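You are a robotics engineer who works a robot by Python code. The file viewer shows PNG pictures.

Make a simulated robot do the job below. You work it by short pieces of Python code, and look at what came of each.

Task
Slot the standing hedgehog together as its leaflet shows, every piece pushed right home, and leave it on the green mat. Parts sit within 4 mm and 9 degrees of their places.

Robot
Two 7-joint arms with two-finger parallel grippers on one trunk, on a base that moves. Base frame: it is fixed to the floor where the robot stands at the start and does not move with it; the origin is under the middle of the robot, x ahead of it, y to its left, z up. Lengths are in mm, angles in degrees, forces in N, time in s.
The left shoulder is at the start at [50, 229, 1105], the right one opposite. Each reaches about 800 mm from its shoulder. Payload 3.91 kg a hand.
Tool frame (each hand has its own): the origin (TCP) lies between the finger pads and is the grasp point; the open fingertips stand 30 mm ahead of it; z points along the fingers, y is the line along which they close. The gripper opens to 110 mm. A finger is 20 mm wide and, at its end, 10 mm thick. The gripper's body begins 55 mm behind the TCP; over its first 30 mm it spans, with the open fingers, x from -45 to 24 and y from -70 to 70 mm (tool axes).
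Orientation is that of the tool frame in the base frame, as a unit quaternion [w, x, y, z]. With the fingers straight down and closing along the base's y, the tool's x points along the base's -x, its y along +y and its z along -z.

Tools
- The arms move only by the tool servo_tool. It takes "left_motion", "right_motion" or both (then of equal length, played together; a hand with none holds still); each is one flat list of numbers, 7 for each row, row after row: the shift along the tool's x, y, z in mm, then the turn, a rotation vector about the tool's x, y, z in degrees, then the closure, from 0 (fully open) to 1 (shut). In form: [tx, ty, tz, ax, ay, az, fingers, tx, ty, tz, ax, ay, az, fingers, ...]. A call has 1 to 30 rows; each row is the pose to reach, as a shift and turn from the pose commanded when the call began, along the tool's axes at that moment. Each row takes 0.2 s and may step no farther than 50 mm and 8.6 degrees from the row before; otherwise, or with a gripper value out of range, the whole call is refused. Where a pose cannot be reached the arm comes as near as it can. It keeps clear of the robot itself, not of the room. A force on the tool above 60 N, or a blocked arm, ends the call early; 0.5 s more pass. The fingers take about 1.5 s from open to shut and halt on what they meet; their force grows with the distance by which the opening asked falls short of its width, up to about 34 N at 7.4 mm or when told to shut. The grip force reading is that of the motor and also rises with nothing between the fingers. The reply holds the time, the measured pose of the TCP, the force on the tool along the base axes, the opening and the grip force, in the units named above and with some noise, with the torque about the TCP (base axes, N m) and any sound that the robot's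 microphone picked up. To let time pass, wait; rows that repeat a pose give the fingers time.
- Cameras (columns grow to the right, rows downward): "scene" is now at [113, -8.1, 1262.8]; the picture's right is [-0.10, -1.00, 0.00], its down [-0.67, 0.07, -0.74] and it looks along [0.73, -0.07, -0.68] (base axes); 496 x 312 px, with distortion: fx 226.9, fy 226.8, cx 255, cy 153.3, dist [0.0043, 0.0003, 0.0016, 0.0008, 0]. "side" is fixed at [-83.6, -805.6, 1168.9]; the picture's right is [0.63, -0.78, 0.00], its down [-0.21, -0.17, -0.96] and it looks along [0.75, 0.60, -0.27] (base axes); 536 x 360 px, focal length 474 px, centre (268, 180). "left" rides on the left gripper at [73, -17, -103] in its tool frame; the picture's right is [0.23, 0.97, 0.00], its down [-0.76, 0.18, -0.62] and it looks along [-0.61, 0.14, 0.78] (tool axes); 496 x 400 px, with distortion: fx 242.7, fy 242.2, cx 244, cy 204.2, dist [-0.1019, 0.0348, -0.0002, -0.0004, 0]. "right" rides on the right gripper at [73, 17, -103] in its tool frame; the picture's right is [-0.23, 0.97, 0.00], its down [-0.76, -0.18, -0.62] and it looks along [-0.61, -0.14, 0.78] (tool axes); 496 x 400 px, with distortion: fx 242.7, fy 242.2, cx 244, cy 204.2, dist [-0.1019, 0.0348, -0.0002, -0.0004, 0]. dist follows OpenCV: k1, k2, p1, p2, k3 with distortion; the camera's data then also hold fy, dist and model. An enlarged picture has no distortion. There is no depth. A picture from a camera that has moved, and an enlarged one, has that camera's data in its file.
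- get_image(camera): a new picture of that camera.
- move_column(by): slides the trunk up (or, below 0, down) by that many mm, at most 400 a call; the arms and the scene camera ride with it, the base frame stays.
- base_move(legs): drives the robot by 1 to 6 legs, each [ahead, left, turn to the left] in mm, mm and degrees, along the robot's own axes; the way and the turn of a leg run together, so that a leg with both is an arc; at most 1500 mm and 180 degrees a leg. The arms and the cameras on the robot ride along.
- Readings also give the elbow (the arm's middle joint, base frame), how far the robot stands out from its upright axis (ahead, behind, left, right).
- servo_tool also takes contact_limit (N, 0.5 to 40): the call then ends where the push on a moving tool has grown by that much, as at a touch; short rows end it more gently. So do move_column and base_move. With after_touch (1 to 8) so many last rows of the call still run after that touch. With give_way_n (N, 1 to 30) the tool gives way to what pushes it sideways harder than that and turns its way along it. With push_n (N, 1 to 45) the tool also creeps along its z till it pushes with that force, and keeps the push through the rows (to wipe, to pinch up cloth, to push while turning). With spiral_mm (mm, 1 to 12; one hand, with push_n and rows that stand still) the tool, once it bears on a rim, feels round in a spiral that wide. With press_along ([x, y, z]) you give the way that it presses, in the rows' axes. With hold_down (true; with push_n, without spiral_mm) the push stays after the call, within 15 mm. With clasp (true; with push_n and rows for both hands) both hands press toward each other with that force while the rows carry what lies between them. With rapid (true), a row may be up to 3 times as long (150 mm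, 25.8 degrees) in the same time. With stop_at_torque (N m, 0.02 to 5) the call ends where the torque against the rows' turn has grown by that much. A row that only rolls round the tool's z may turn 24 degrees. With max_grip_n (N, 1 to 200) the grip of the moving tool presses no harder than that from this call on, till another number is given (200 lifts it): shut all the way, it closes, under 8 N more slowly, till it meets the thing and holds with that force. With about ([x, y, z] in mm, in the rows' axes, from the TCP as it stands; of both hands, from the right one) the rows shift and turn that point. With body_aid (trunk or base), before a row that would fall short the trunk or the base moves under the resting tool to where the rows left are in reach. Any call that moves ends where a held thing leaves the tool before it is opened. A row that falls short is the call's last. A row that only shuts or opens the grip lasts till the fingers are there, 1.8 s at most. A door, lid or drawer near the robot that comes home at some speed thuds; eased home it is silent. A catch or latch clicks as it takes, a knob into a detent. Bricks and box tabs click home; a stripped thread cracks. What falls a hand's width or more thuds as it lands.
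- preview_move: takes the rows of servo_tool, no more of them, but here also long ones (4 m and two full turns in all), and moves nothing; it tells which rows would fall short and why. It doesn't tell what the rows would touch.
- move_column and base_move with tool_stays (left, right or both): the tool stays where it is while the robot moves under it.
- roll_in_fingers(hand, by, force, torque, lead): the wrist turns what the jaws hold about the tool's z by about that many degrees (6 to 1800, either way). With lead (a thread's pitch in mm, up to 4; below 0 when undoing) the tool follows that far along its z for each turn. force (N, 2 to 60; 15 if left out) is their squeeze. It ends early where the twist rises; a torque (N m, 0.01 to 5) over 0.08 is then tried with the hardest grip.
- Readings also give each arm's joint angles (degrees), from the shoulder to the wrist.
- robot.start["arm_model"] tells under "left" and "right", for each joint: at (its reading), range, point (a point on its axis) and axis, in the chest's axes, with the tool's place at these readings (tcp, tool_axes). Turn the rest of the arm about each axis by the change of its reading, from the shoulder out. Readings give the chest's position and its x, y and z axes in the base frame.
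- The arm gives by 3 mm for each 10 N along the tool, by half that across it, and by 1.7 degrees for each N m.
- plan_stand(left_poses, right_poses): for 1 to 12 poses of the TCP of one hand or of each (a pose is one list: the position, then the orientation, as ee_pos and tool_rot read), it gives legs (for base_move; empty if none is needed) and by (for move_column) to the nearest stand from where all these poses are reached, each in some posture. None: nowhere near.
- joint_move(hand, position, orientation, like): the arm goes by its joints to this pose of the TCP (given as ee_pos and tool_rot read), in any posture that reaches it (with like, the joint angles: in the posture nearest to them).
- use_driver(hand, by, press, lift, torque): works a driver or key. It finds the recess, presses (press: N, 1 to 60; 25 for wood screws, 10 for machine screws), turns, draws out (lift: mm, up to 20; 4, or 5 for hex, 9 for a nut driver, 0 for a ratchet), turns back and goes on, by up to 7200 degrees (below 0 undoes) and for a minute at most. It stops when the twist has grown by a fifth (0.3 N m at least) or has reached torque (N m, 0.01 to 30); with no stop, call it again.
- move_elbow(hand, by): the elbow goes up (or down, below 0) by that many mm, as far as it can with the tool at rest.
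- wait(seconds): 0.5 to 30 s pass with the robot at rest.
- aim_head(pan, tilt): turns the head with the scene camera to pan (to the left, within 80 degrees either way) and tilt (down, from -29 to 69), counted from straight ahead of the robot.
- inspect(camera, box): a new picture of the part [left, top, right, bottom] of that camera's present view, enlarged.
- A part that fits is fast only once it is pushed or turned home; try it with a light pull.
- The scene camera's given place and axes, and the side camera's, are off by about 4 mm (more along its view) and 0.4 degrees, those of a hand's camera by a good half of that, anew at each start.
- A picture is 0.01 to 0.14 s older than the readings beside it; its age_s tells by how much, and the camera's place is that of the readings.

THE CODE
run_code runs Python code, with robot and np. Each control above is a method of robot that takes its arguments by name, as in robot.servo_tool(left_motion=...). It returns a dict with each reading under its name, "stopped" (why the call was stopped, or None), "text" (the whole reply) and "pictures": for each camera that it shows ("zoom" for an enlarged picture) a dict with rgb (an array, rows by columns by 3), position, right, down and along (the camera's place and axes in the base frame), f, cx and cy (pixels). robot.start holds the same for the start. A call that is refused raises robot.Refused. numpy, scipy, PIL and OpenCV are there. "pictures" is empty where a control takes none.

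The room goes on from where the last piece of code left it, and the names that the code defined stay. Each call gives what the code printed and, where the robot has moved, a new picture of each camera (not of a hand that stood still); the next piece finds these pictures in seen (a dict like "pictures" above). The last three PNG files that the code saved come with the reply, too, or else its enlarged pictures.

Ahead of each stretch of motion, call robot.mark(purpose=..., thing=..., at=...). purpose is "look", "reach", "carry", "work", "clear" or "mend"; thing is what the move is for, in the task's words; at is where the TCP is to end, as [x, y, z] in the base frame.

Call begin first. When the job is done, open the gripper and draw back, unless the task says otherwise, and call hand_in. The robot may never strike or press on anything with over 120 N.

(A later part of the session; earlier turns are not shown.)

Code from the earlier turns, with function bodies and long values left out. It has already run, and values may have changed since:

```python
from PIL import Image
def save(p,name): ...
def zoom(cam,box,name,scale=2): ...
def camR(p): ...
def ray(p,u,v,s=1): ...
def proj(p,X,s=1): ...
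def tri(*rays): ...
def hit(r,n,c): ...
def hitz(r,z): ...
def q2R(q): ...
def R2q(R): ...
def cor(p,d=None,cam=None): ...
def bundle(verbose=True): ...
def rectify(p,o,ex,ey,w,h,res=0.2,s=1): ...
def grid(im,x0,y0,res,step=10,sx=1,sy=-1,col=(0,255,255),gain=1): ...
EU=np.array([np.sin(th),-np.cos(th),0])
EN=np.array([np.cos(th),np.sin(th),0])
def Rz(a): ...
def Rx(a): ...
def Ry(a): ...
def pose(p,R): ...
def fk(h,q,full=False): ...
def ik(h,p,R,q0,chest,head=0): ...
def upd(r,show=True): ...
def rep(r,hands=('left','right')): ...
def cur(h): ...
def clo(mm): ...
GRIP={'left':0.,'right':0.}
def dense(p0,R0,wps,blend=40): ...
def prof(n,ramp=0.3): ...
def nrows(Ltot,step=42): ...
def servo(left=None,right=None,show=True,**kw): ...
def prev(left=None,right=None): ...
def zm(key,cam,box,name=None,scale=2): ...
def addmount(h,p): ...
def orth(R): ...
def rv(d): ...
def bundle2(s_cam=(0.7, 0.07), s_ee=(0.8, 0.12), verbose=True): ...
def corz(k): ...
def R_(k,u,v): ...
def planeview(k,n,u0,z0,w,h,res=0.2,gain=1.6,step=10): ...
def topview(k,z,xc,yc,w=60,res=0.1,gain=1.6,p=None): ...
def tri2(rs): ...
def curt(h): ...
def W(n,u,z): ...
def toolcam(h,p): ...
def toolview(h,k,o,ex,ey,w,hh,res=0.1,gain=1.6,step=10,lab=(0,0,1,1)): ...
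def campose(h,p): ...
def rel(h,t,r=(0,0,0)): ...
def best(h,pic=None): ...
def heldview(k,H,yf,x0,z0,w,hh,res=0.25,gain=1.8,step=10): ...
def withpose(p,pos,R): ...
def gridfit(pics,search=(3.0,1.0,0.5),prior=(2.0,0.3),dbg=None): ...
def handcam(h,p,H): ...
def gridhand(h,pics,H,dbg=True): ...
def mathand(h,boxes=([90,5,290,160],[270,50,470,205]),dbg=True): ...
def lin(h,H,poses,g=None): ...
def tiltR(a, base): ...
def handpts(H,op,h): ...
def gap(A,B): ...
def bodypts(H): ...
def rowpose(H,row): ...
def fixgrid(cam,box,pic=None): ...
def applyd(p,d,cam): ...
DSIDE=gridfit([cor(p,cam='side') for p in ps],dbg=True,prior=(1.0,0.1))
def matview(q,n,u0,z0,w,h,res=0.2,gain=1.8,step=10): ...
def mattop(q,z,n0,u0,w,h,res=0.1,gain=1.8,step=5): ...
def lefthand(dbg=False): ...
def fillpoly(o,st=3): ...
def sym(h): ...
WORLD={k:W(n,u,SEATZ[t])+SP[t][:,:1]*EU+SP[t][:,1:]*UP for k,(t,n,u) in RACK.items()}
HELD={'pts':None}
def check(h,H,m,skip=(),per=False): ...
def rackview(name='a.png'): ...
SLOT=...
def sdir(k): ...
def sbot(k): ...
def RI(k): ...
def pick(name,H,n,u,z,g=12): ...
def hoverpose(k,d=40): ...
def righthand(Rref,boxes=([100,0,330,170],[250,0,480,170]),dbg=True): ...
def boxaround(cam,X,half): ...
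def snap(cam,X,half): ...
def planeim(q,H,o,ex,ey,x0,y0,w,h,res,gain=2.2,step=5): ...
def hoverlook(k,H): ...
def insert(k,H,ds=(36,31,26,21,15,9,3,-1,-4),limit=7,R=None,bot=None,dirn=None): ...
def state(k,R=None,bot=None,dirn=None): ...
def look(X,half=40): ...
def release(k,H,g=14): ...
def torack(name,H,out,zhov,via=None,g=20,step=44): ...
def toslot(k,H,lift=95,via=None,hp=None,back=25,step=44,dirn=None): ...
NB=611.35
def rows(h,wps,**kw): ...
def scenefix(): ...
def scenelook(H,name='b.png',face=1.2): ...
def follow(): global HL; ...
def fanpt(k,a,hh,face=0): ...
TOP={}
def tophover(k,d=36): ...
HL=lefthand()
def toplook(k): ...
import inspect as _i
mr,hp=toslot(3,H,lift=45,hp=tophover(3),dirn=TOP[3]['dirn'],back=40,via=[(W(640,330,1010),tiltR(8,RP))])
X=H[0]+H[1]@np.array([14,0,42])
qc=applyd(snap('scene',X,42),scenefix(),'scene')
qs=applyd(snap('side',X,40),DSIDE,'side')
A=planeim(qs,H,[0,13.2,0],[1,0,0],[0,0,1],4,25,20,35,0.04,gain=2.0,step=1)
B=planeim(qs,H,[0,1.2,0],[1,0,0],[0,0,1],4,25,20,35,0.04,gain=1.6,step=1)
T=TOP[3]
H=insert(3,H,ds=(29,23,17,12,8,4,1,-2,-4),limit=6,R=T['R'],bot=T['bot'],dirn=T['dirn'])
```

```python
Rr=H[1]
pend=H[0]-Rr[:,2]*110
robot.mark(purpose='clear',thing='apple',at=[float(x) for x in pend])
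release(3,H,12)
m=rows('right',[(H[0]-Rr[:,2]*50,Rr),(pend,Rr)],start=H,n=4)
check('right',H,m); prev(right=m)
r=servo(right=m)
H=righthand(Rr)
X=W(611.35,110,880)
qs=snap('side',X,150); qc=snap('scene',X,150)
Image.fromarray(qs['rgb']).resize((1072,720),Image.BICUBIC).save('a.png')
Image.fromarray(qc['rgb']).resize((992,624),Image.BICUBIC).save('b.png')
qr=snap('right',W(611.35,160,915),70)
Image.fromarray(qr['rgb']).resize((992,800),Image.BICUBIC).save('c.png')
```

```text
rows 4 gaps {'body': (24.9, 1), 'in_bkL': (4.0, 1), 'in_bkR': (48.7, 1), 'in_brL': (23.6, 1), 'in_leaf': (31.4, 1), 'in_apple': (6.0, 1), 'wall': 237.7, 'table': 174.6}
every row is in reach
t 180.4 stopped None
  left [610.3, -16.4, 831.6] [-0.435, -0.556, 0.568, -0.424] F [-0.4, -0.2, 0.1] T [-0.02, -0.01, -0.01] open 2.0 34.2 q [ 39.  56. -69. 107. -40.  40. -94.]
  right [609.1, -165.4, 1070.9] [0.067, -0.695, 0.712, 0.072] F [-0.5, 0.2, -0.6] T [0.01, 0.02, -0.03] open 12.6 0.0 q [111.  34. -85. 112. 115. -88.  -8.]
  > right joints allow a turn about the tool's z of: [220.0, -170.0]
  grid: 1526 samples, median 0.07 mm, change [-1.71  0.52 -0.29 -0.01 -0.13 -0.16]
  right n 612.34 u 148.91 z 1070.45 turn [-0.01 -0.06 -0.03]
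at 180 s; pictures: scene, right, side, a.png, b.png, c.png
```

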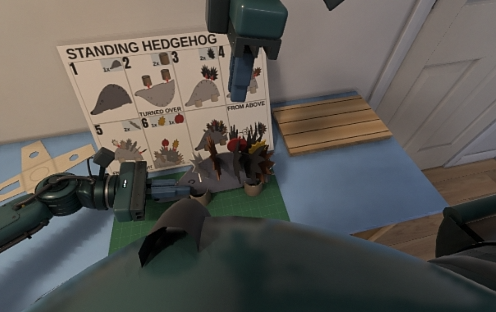

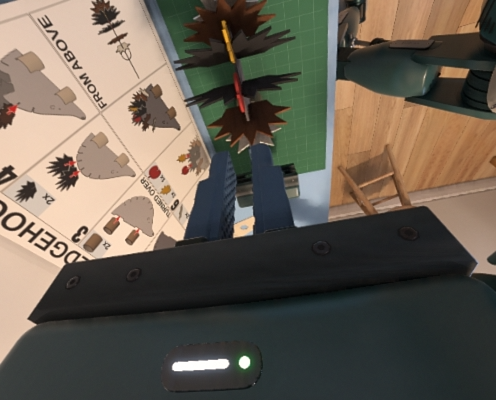

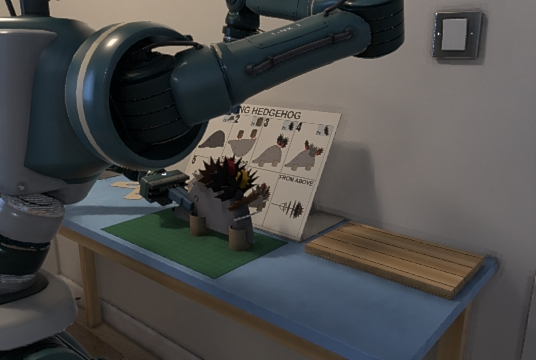

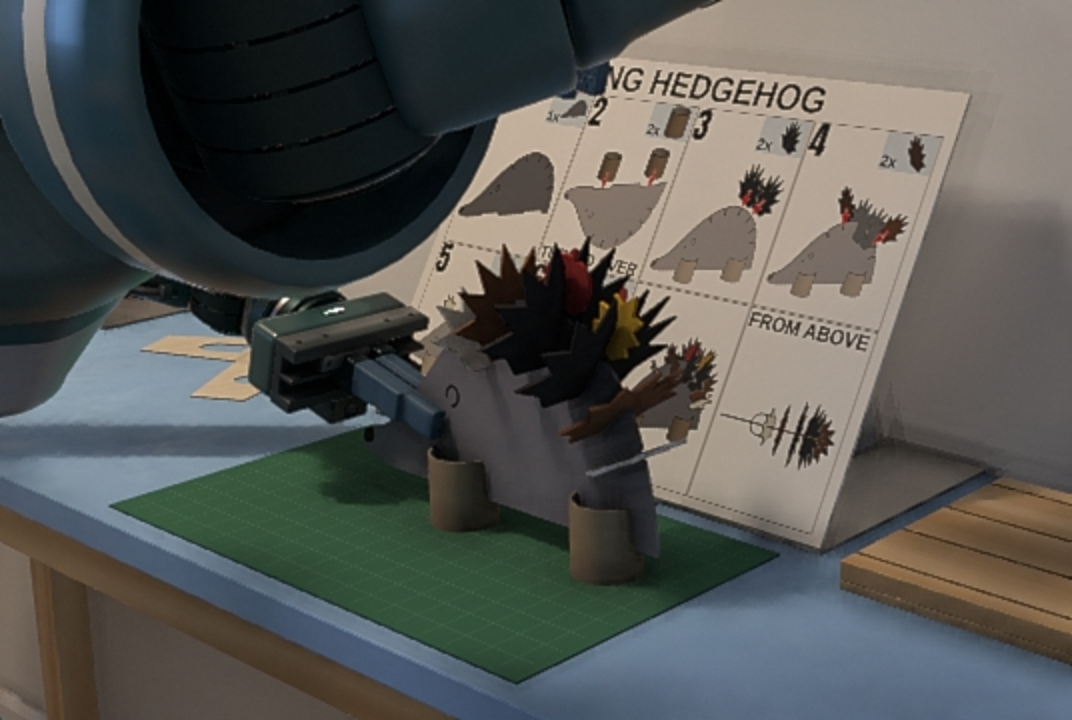

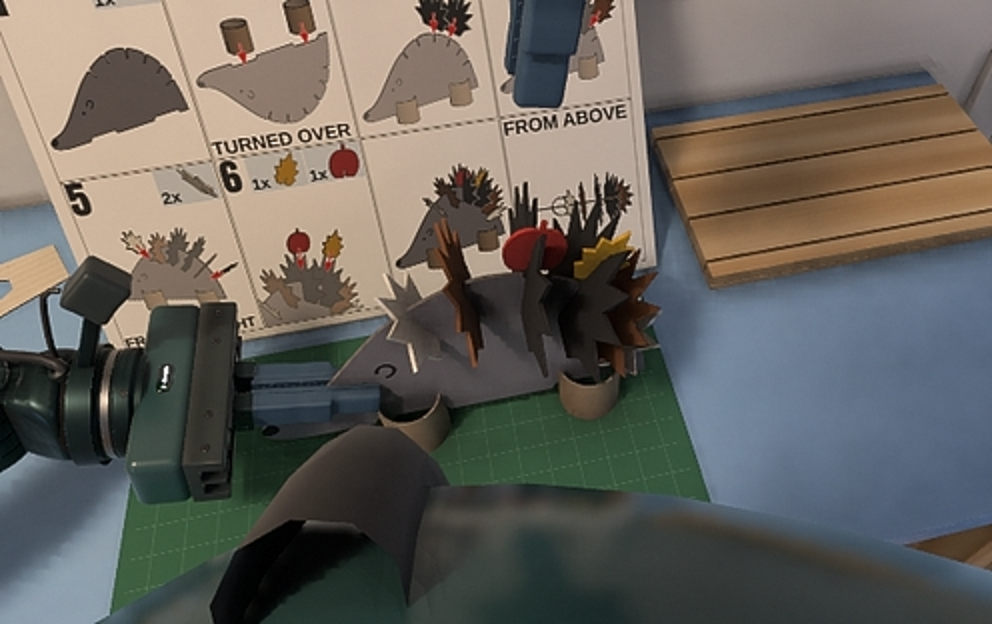

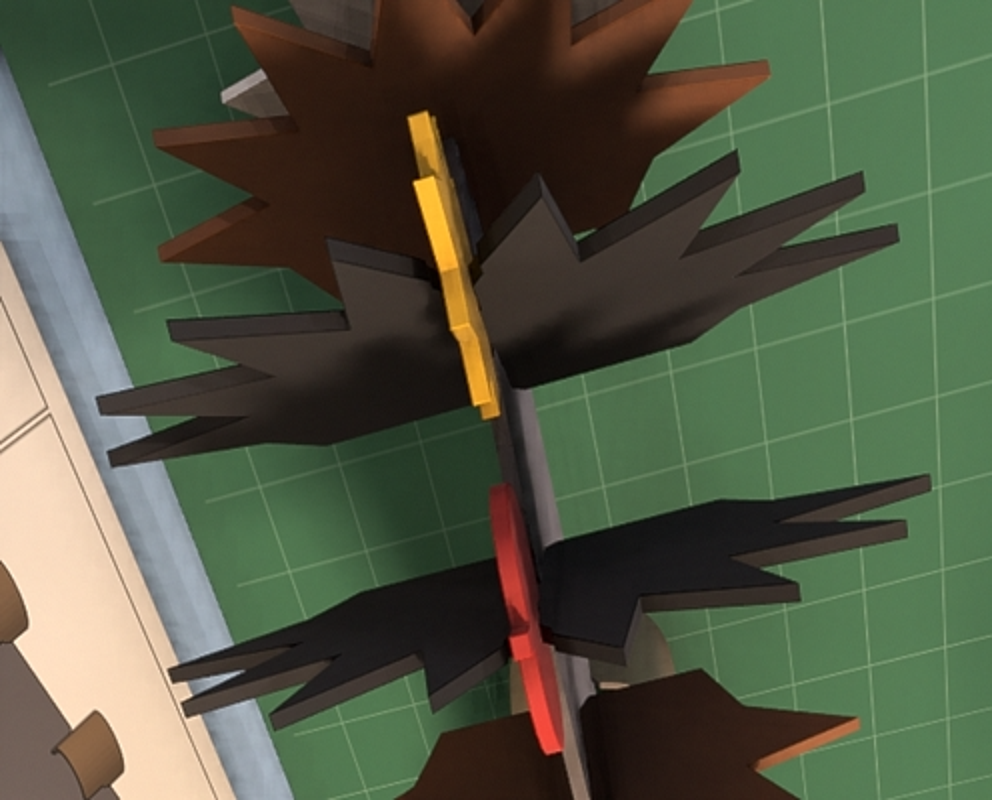

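```python
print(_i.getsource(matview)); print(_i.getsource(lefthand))
follow()
X=W(611.35,90,800)
qs=applyd(snap('side',X,110),DSIDE,'side')
Image.fromarray(qs['rgb']).resize((1072,720),Image.BICUBIC).save('a.png')
q1=snap('side',W(611.35,35,790),45); q2=snap('side',W(611.35,165,790),45)
Image.fromarray(np.hstack([q1['rgb'],q2['rgb']])).resize((1608,540),Image.BICUBIC).save('b.png')
q1=snap('scene',W(611.35,35,800),50); q2=snap('scene',W(611.35,165,800),50)
Image.fromarray(np.hstack([q1['rgb'],q2['rgb']])).resize((1488,468),Image.BICUBIC).save('c.png')
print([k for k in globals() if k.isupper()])
```

```text
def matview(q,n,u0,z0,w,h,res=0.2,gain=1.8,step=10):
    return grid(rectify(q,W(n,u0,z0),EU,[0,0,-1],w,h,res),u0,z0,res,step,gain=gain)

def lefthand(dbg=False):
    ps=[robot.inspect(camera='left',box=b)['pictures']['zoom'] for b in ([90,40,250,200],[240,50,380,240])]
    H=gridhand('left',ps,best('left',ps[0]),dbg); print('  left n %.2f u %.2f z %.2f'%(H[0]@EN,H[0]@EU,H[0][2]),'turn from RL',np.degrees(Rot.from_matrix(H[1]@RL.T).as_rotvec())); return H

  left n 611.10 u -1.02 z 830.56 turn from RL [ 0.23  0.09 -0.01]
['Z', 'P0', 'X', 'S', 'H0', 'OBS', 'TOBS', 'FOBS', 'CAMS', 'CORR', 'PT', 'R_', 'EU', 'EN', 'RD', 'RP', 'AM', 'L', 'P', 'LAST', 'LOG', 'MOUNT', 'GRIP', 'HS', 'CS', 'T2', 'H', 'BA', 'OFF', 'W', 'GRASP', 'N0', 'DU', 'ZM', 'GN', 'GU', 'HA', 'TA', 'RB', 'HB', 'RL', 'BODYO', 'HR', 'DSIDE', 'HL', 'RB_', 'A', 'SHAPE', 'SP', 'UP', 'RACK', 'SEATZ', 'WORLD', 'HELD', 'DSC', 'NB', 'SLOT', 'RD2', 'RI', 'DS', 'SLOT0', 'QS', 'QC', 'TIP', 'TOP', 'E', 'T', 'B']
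at 180 s; pictures: a.png, b.png, c.png
```

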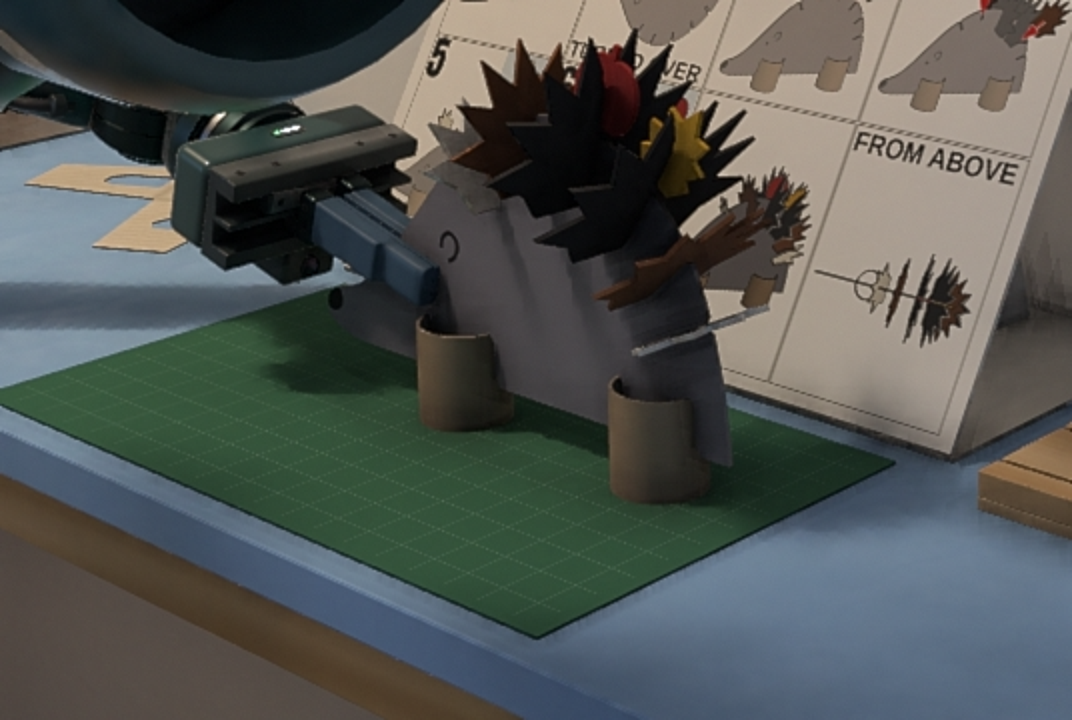

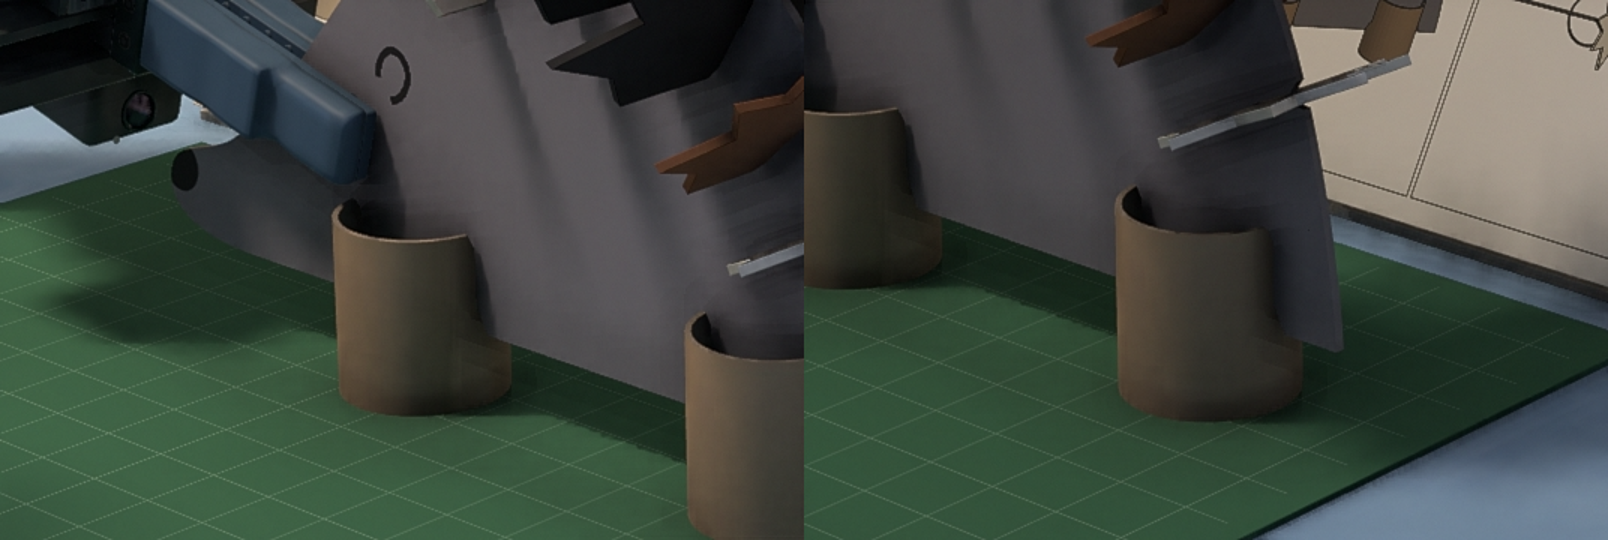

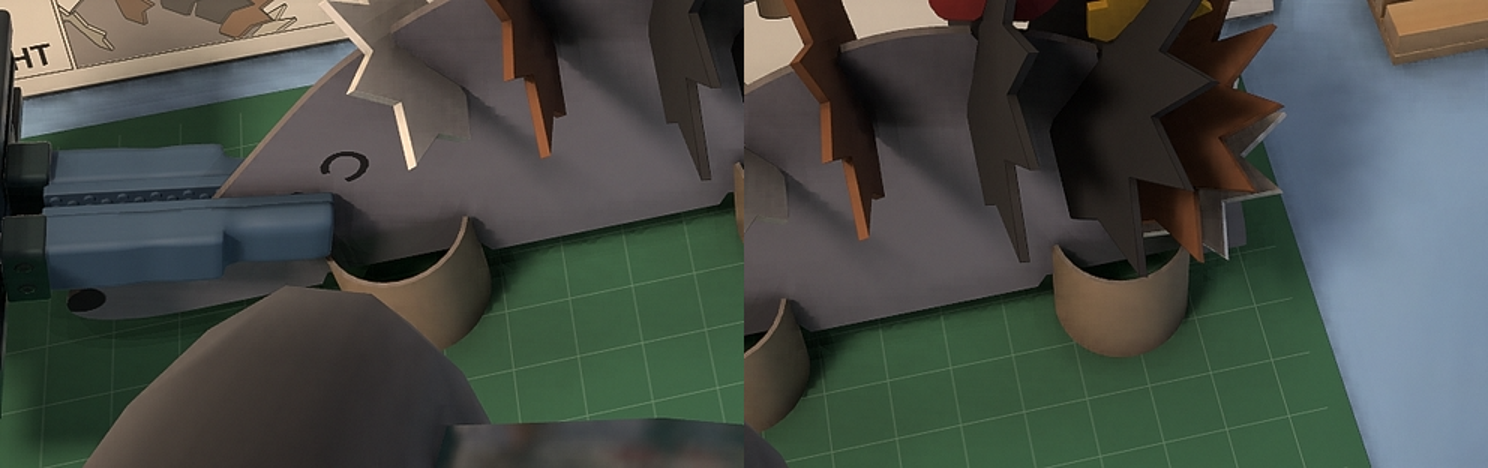

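```python
D=scenefix()
q1=applyd(snap('scene',W(611.35,35,790),55),D,'scene'); q2=applyd(snap('scene',W(611.35,160,790),55),D,'scene')
A=matview(q1,NB-1.5,-10,830,90,75,0.125,gain=2.2,step=5); B=matview(q2,NB-1.5,120,830,90,75,0.125,gain=2.2,step=5)
Image.fromarray(np.hstack([A,B])).save('a.png')
q1=applyd(snap('side',W(611.35,35,790),50),DSIDE,'side'); q2=applyd(snap('side',W(611.35,165,790),50),DSIDE,'side')
A=matview(q1,NB-1.5,-10,830,90,75,0.125,gain=2.2,step=5); B=matview(q2,NB-1.5,120,830,90,75,0.125,gain=2.2,step=5)
Image.fromarray(np.hstack([A,B])).save('b.png')
ql=robot.get_image(camera='left')['pictures']['left']
Image.fromarray(ql['rgb']).resize((992,800),Image.BICUBIC).save('c.png')
```

```text
grid: 504 samples, median 0.03 mm, change [ 1.25  0.17 -0.    0.04  0.02 -0.17]
at 180 s; pictures: a.png, b.png, c.png
```

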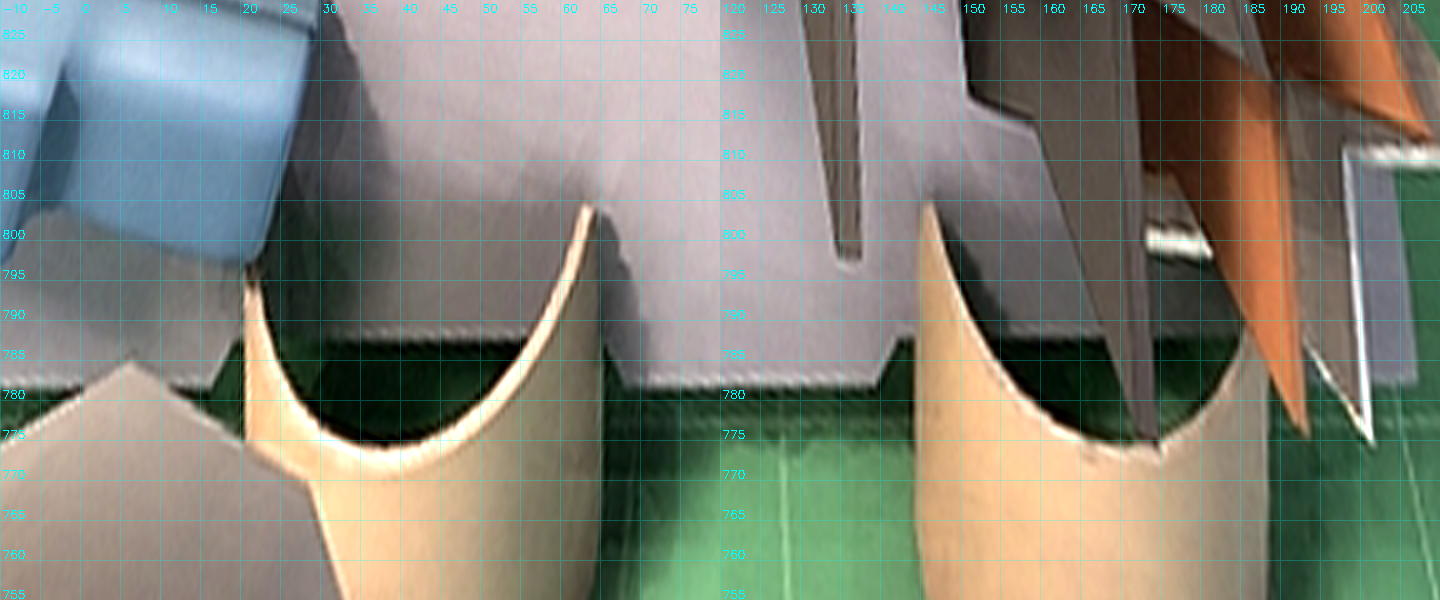

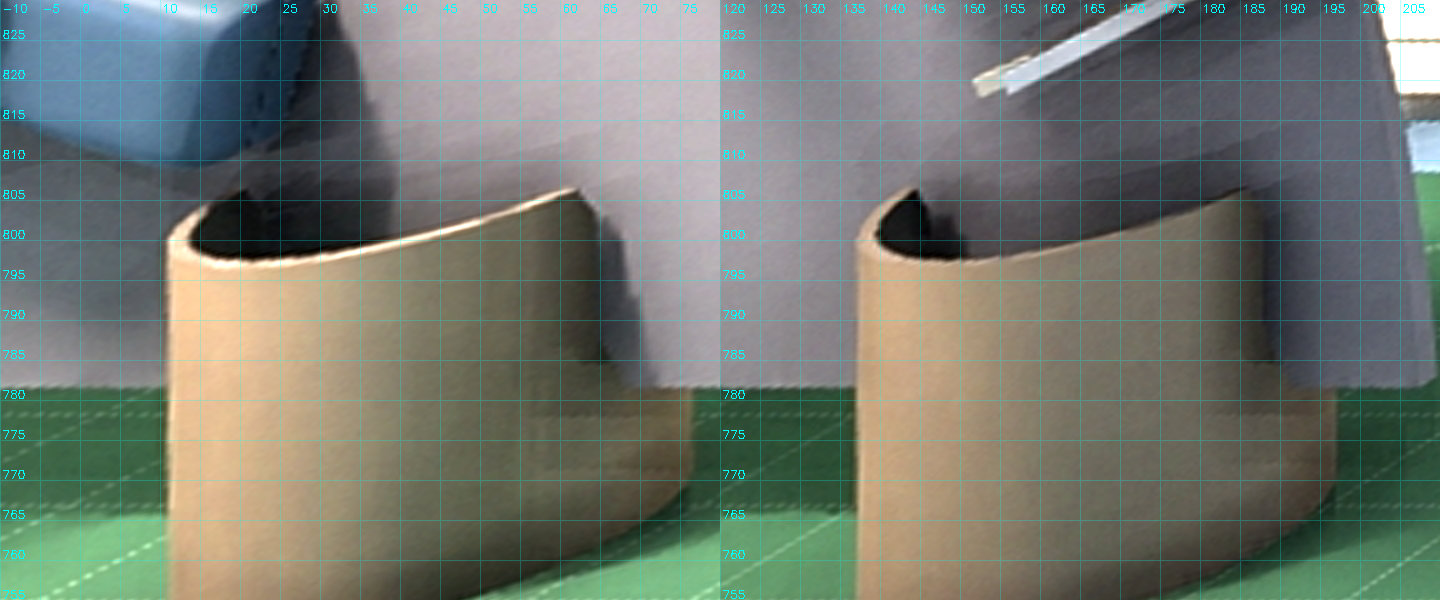

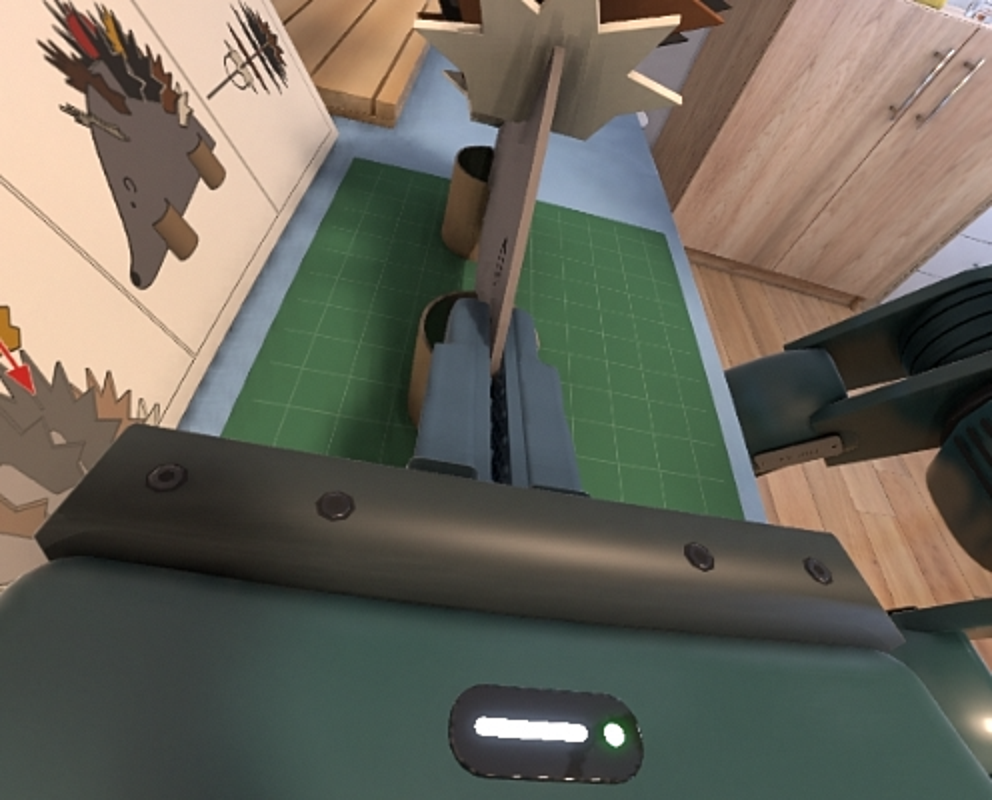

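```python
HLn=HL
zl=HLn[1][:,2]
pl=HLn[0]-zl*150+np.array([0,0,35.])
ml=rows('left',[(HLn[0]-zl*70,HLn[1]),(pl,HLn[1])],start=HLn,n=7,blend=[25])
ml=np.array(ml); print(ml.round(1))
ops=[24,24,24,40,60,80,100][:len(ml)]
for i in range(len(ml)): ml[i,6]=clo(ops[min(i,len(ops)-1)])
pr=H[0]+EU*90-EN*20+np.array([0,0,10.])
mr=np.array(rows('right',[(pr,H[1])],start=H,n=len(ml),g=clo(100)))
print(mr.round(1))
g0=GRIP['left']; GRIP['left']=clo(24)
check('left',HLn,ml,skip=('lefthand',)); GRIP['left']=g0
check('right',H,mr)
prev(left=ml); prev(right=mr)
print(pl@EN,pl@EU,pl[2], list(WORLD))
```

```text
[[   0.     0.    -7.4   -0.     0.    -0.     1. ]
 [  -0.    -0.   -34.1   -0.     0.    -0.     1. ]
 [   1.6    0.   -66.2   -0.     0.    -0.     1. ]
 [  10.2    0.   -97.    -0.     0.    -0.     1. ]
 [  21.7    0.  -127.3   -0.     0.    -0.     1. ]
 [  31.1    0.1 -152.3   -0.     0.    -0.     1. ]
 [  33.8    0.1 -159.2   -0.     0.    -0.     1. ]]
[[  3.9   0.9  -1.2  -0.   -0.    0.    0.7]
 [ 17.8   4.1  -5.6  -0.   -0.    0.    0.6]
 [ 34.7   8.1 -10.9  -0.   -0.    0.    0.4]
 [ 51.7  12.  -16.2  -0.   -0.    0.    0.2]
 [ 68.6  15.9 -21.5  -0.   -0.    0.    0.1]
 [ 82.5  19.2 -25.9  -0.   -0.    0.    0.1]
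 [ 86.4  20.1 -27.1  -0.   -0.    0.    0.1]]
  rows 7 gaps {'body': (11.9, 2), 'in_whL': (57.6, 1), 'wall': 231.8, 'table': 40.6}
  rows 7 gaps {'wall': 239.1, 'table': 277.5}
every row is in reach
every row is in reach
611.1959154508854 -145.75462615114478 904.9532343812433 ['leaflet', 'rack', 'body', 'lefthand', 'in_bkL', 'in_bkR', 'in_brL', 'in_brR', 'in_whL', 'in_whR', 'in_leaf', 'in_apple']
at 180 s; pictures: scene, side
```

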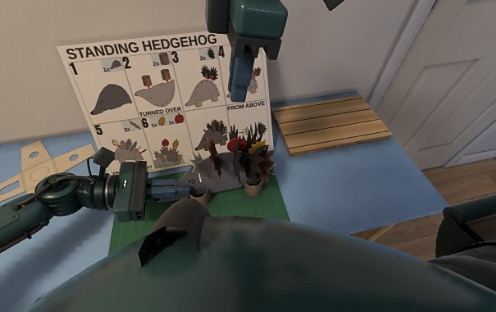

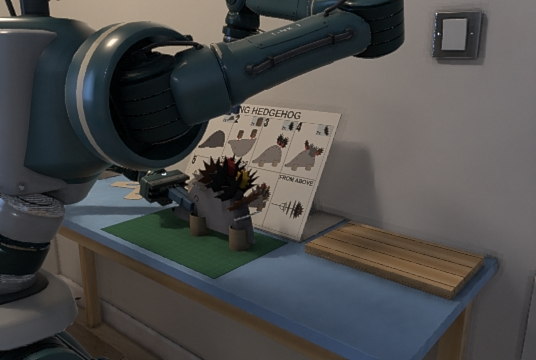

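```python
robot.mark(purpose='clear',thing='hedgehog',at=[float(x) for x in pl])
r=servo(left=[[0,0,0,0,0,0,clo(24)]],show=False); rep(r,('left',))
assert r['stopped'] is None and r['left_opening']>18 if 'left_opening' in r else r['stopped'] is None
r=servo(left=ml,right=mr)
X=W(611.35,90,860)
qs=snap('side',X,125); qc=snap('scene',X,140)
Image.fromarray(qs['rgb']).resize((1072,720),Image.BICUBIC).save('a.png')
Image.fromarray(qc['rgb']).resize((992,624),Image.BICUBIC).save('b.png')
ql=snap('left',W(611.35,70,860),120)
Image.fromarray(ql['rgb']).resize((992,800),Image.BICUBIC).save('c.png')
```

```text
t 180.9 stopped None
  left [610.3, -16.4, 831.5] [-0.435, -0.556, 0.568, -0.424] F [-0.5, -0.3, 0.5] T [0.02, 0.05, 0.02] open 24.1 0.0 q [ 39.  56. -69. 107. -40.  40. -94.]
  > left_mean force: [0.03, 0.26, -0.04]
  > right_mean force: [0.26, -0.01, 0.15]
  > left joints allow a turn about the tool's z of: [90.0, -330.0]
t 182.8 stopped None
  left [613.6, 128.9, 907.5] [-0.434, -0.557, 0.566, -0.425] F [1.1, 0.4, 0.5] T [0.02, 0.02, -0.02] open 99.8 0.1 q [  37.   77.  -57.  105.  -25.   61. -100.]
  right [586.8, -255.0, 1079.8] [0.068, -0.695, 0.713, 0.07] F [0.4, 0.6, 0.2] T [0.02, 0.01, 0.0] open 99.7 0.1 q [112.  52. -82. 120. 118. -94. -16.]
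  > left joints allow a turn about the tool's z of: [100.0, -280.0]
  > right joints allow a turn about the tool's z of: [220.0, -160.0]
at 183 s; pictures: scene, right, left, side, a.png, b.png, c.png
```

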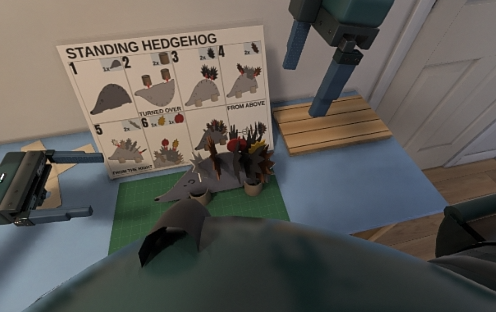

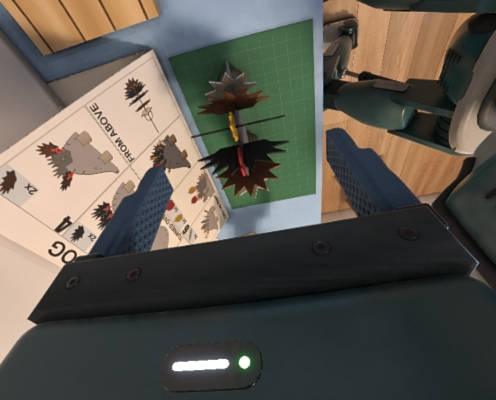

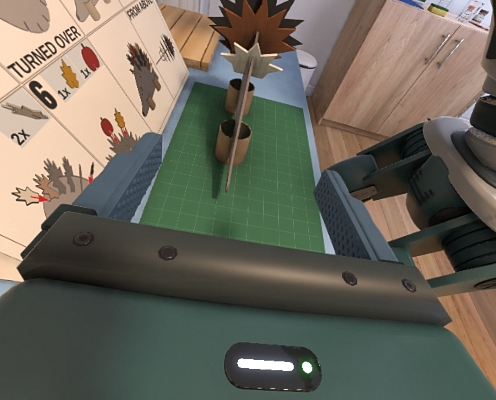

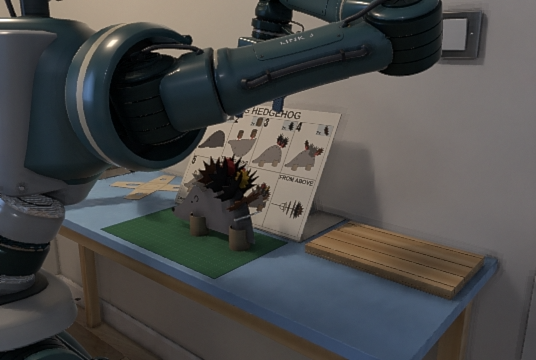

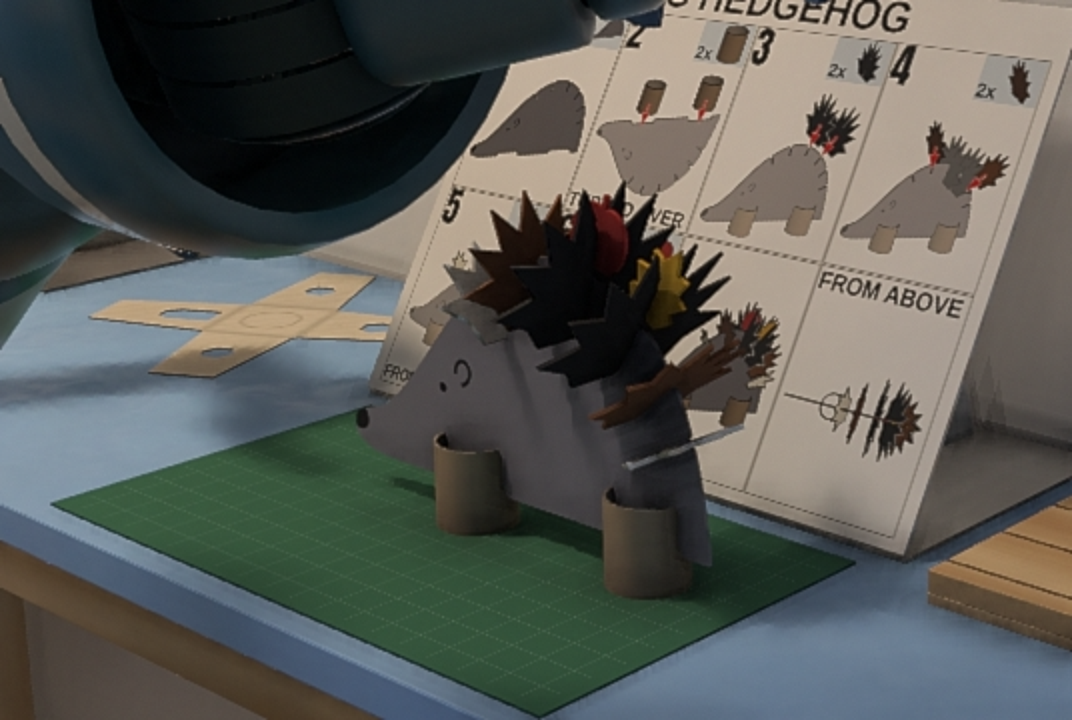

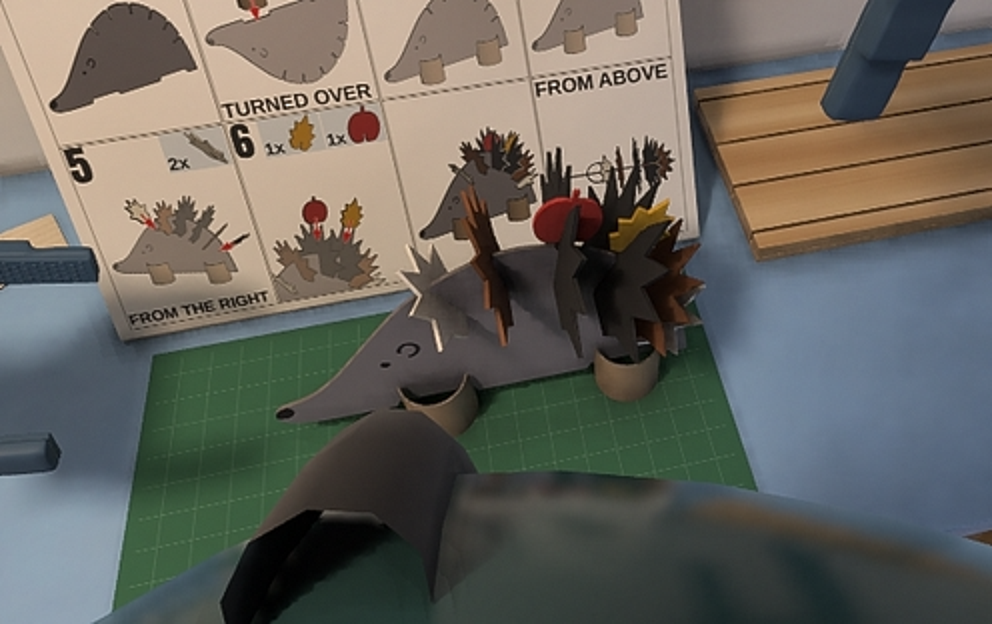

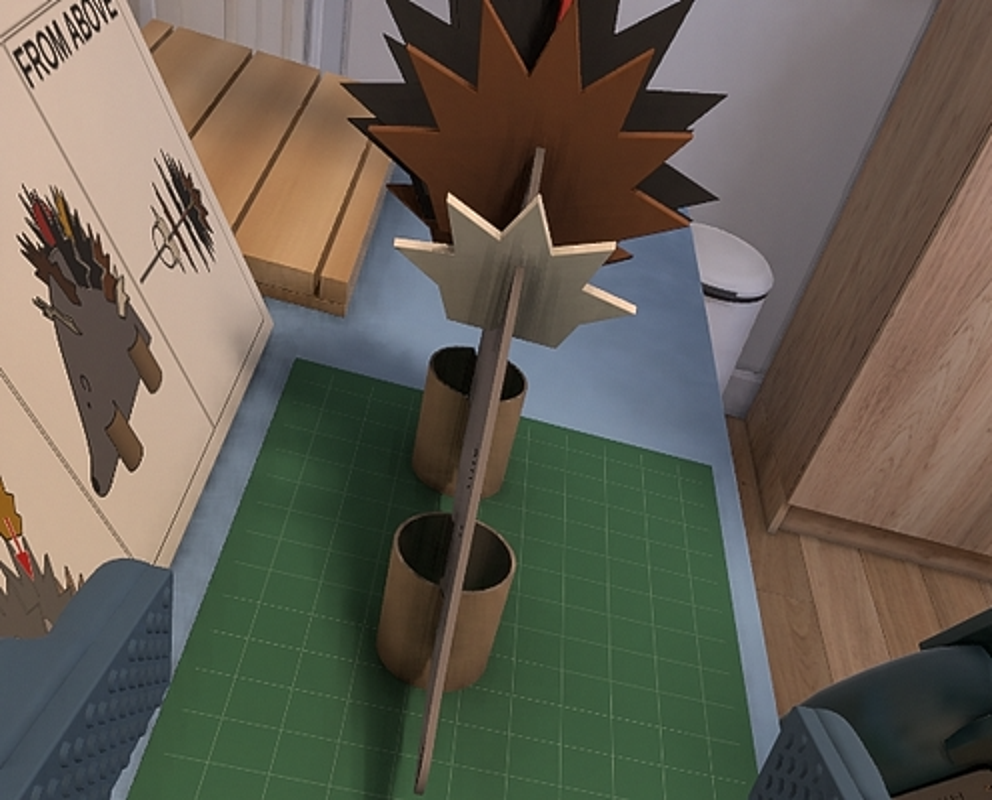

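```python
D=scenefix()
qc=applyd(snap('scene',W(611.35,160,920),75),D,'scene')
qs=applyd(snap('side',W(611.35,160,920),65),DSIDE,'side')
A=matview(qc,NB-1.2,100,975,120,110,0.17,gain=2.2,step=10); B=matview(qs,NB-1.2,100,975,120,110,0.17,gain=2.6,step=10)
Image.fromarray(np.hstack([A,B])).save('a.png')
qr=snap('right',W(611.35,140,880),110)
Image.fromarray(qr['rgb']).resize((992,800),Image.BICUBIC).save('b.png')
qs=applyd(snap('side',W(611.35,80,850),120),DSIDE,'side')
Image.fromarray(matview(qs,NB-1.5,-70,975,310,220,0.25,gain=2.2,step=20)).save('c.png')
print({k:np.round(v,1) for k,v in SLOT.items()})
for k in TOP: print(k, TOP[k]['bot']@EU, TOP[k]['bot'][2], np.degrees(np.arctan2(TOP[k]['dirn']@EU,TOP[k]['dirn'][2])))
```

```text
grid: 778 samples, median 0.03 mm, change [ 1.98 -0.28  0.27  0.08  0.1  -0.14]
{1: array([ 64.9, 883.3, -29. ]), 2: array([ 95. , 898.3,  -9.8]), 3: array([128.9, 896.8,  10. ]), 4: array([155.7, 880.6,  29.3]), 5: array([172.8, 858.7,  46.5]), 6: array([182.4, 834.4,  63.7])}
3 134.6303525320925 925.1388604575664 11.309134535867647
4 170.01888420284396 905.7392025707311 29.55662631292373
at 183 s; pictures: a.png, b.png, c.png
```

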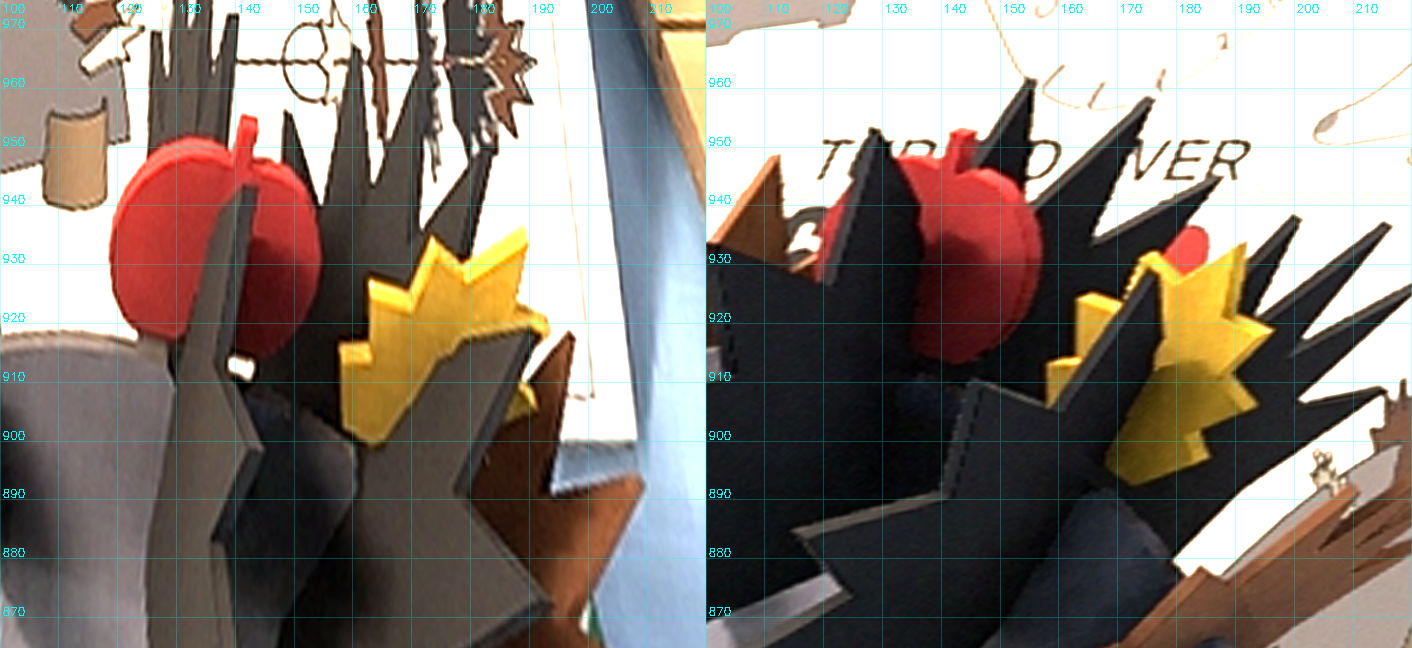

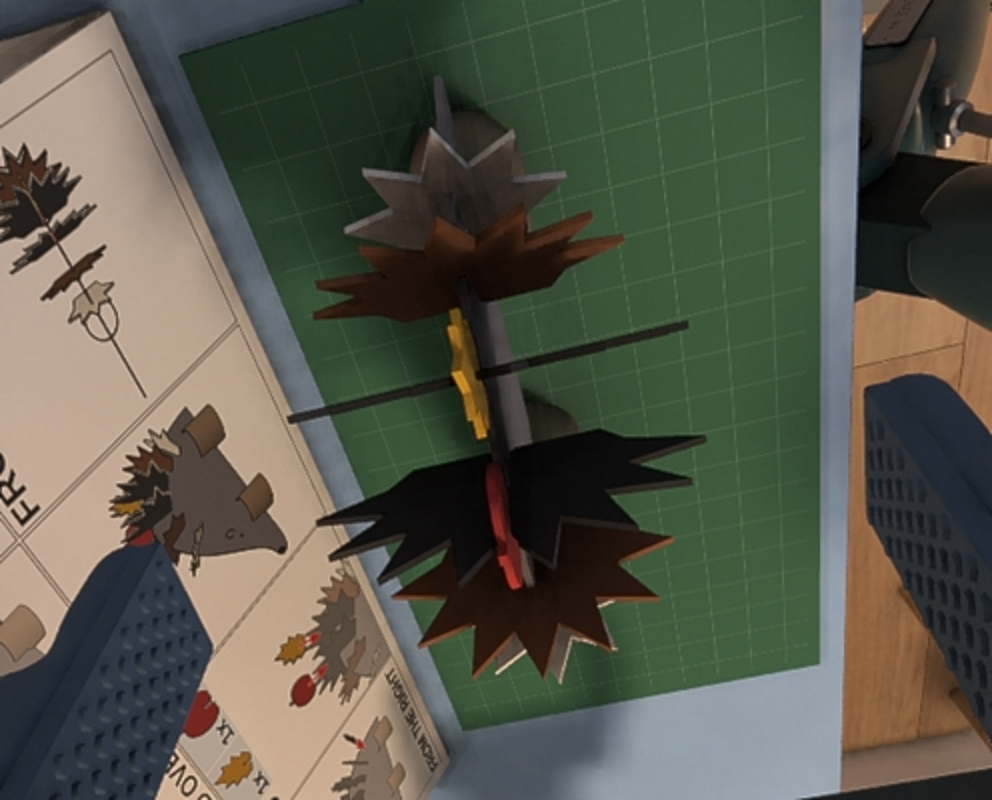

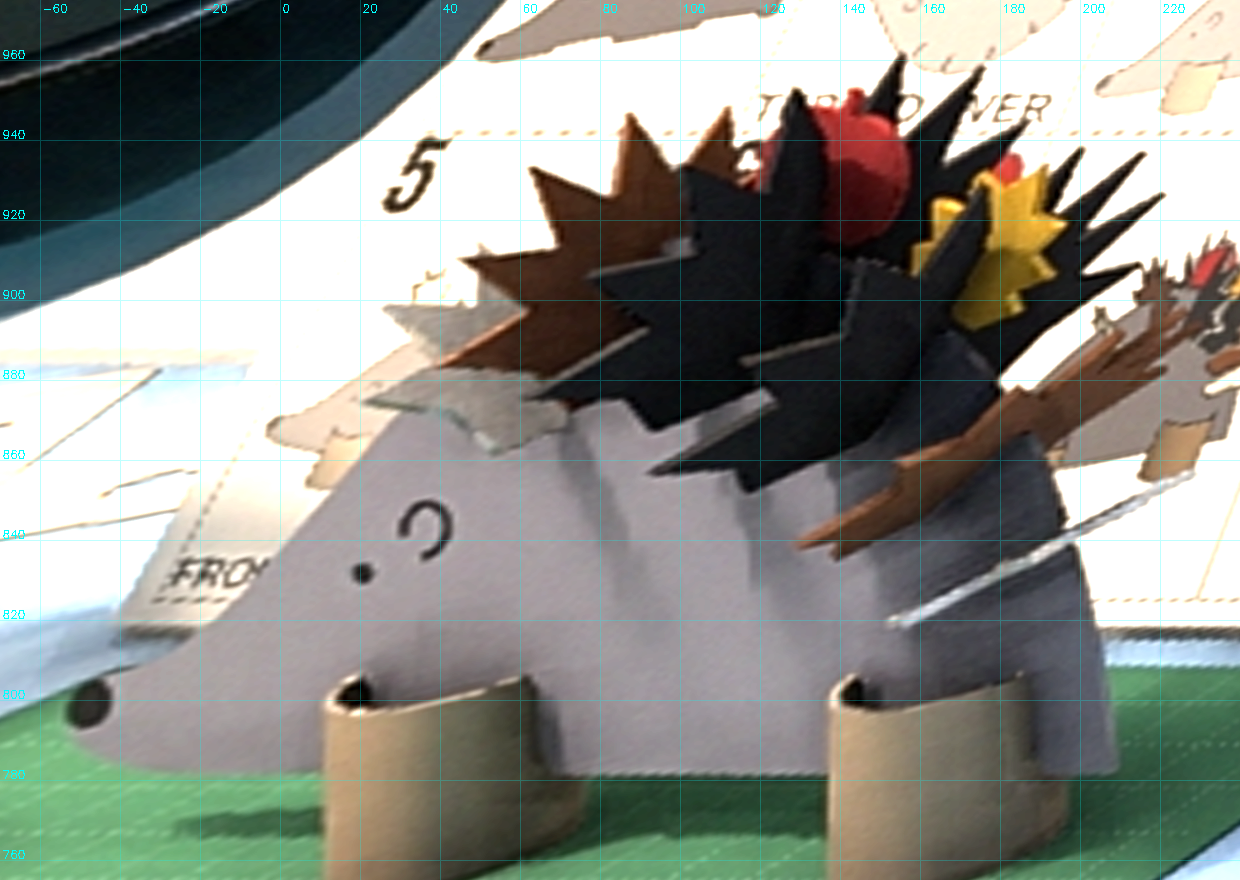

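Request:
hand_in()

```text
Handed in.
```

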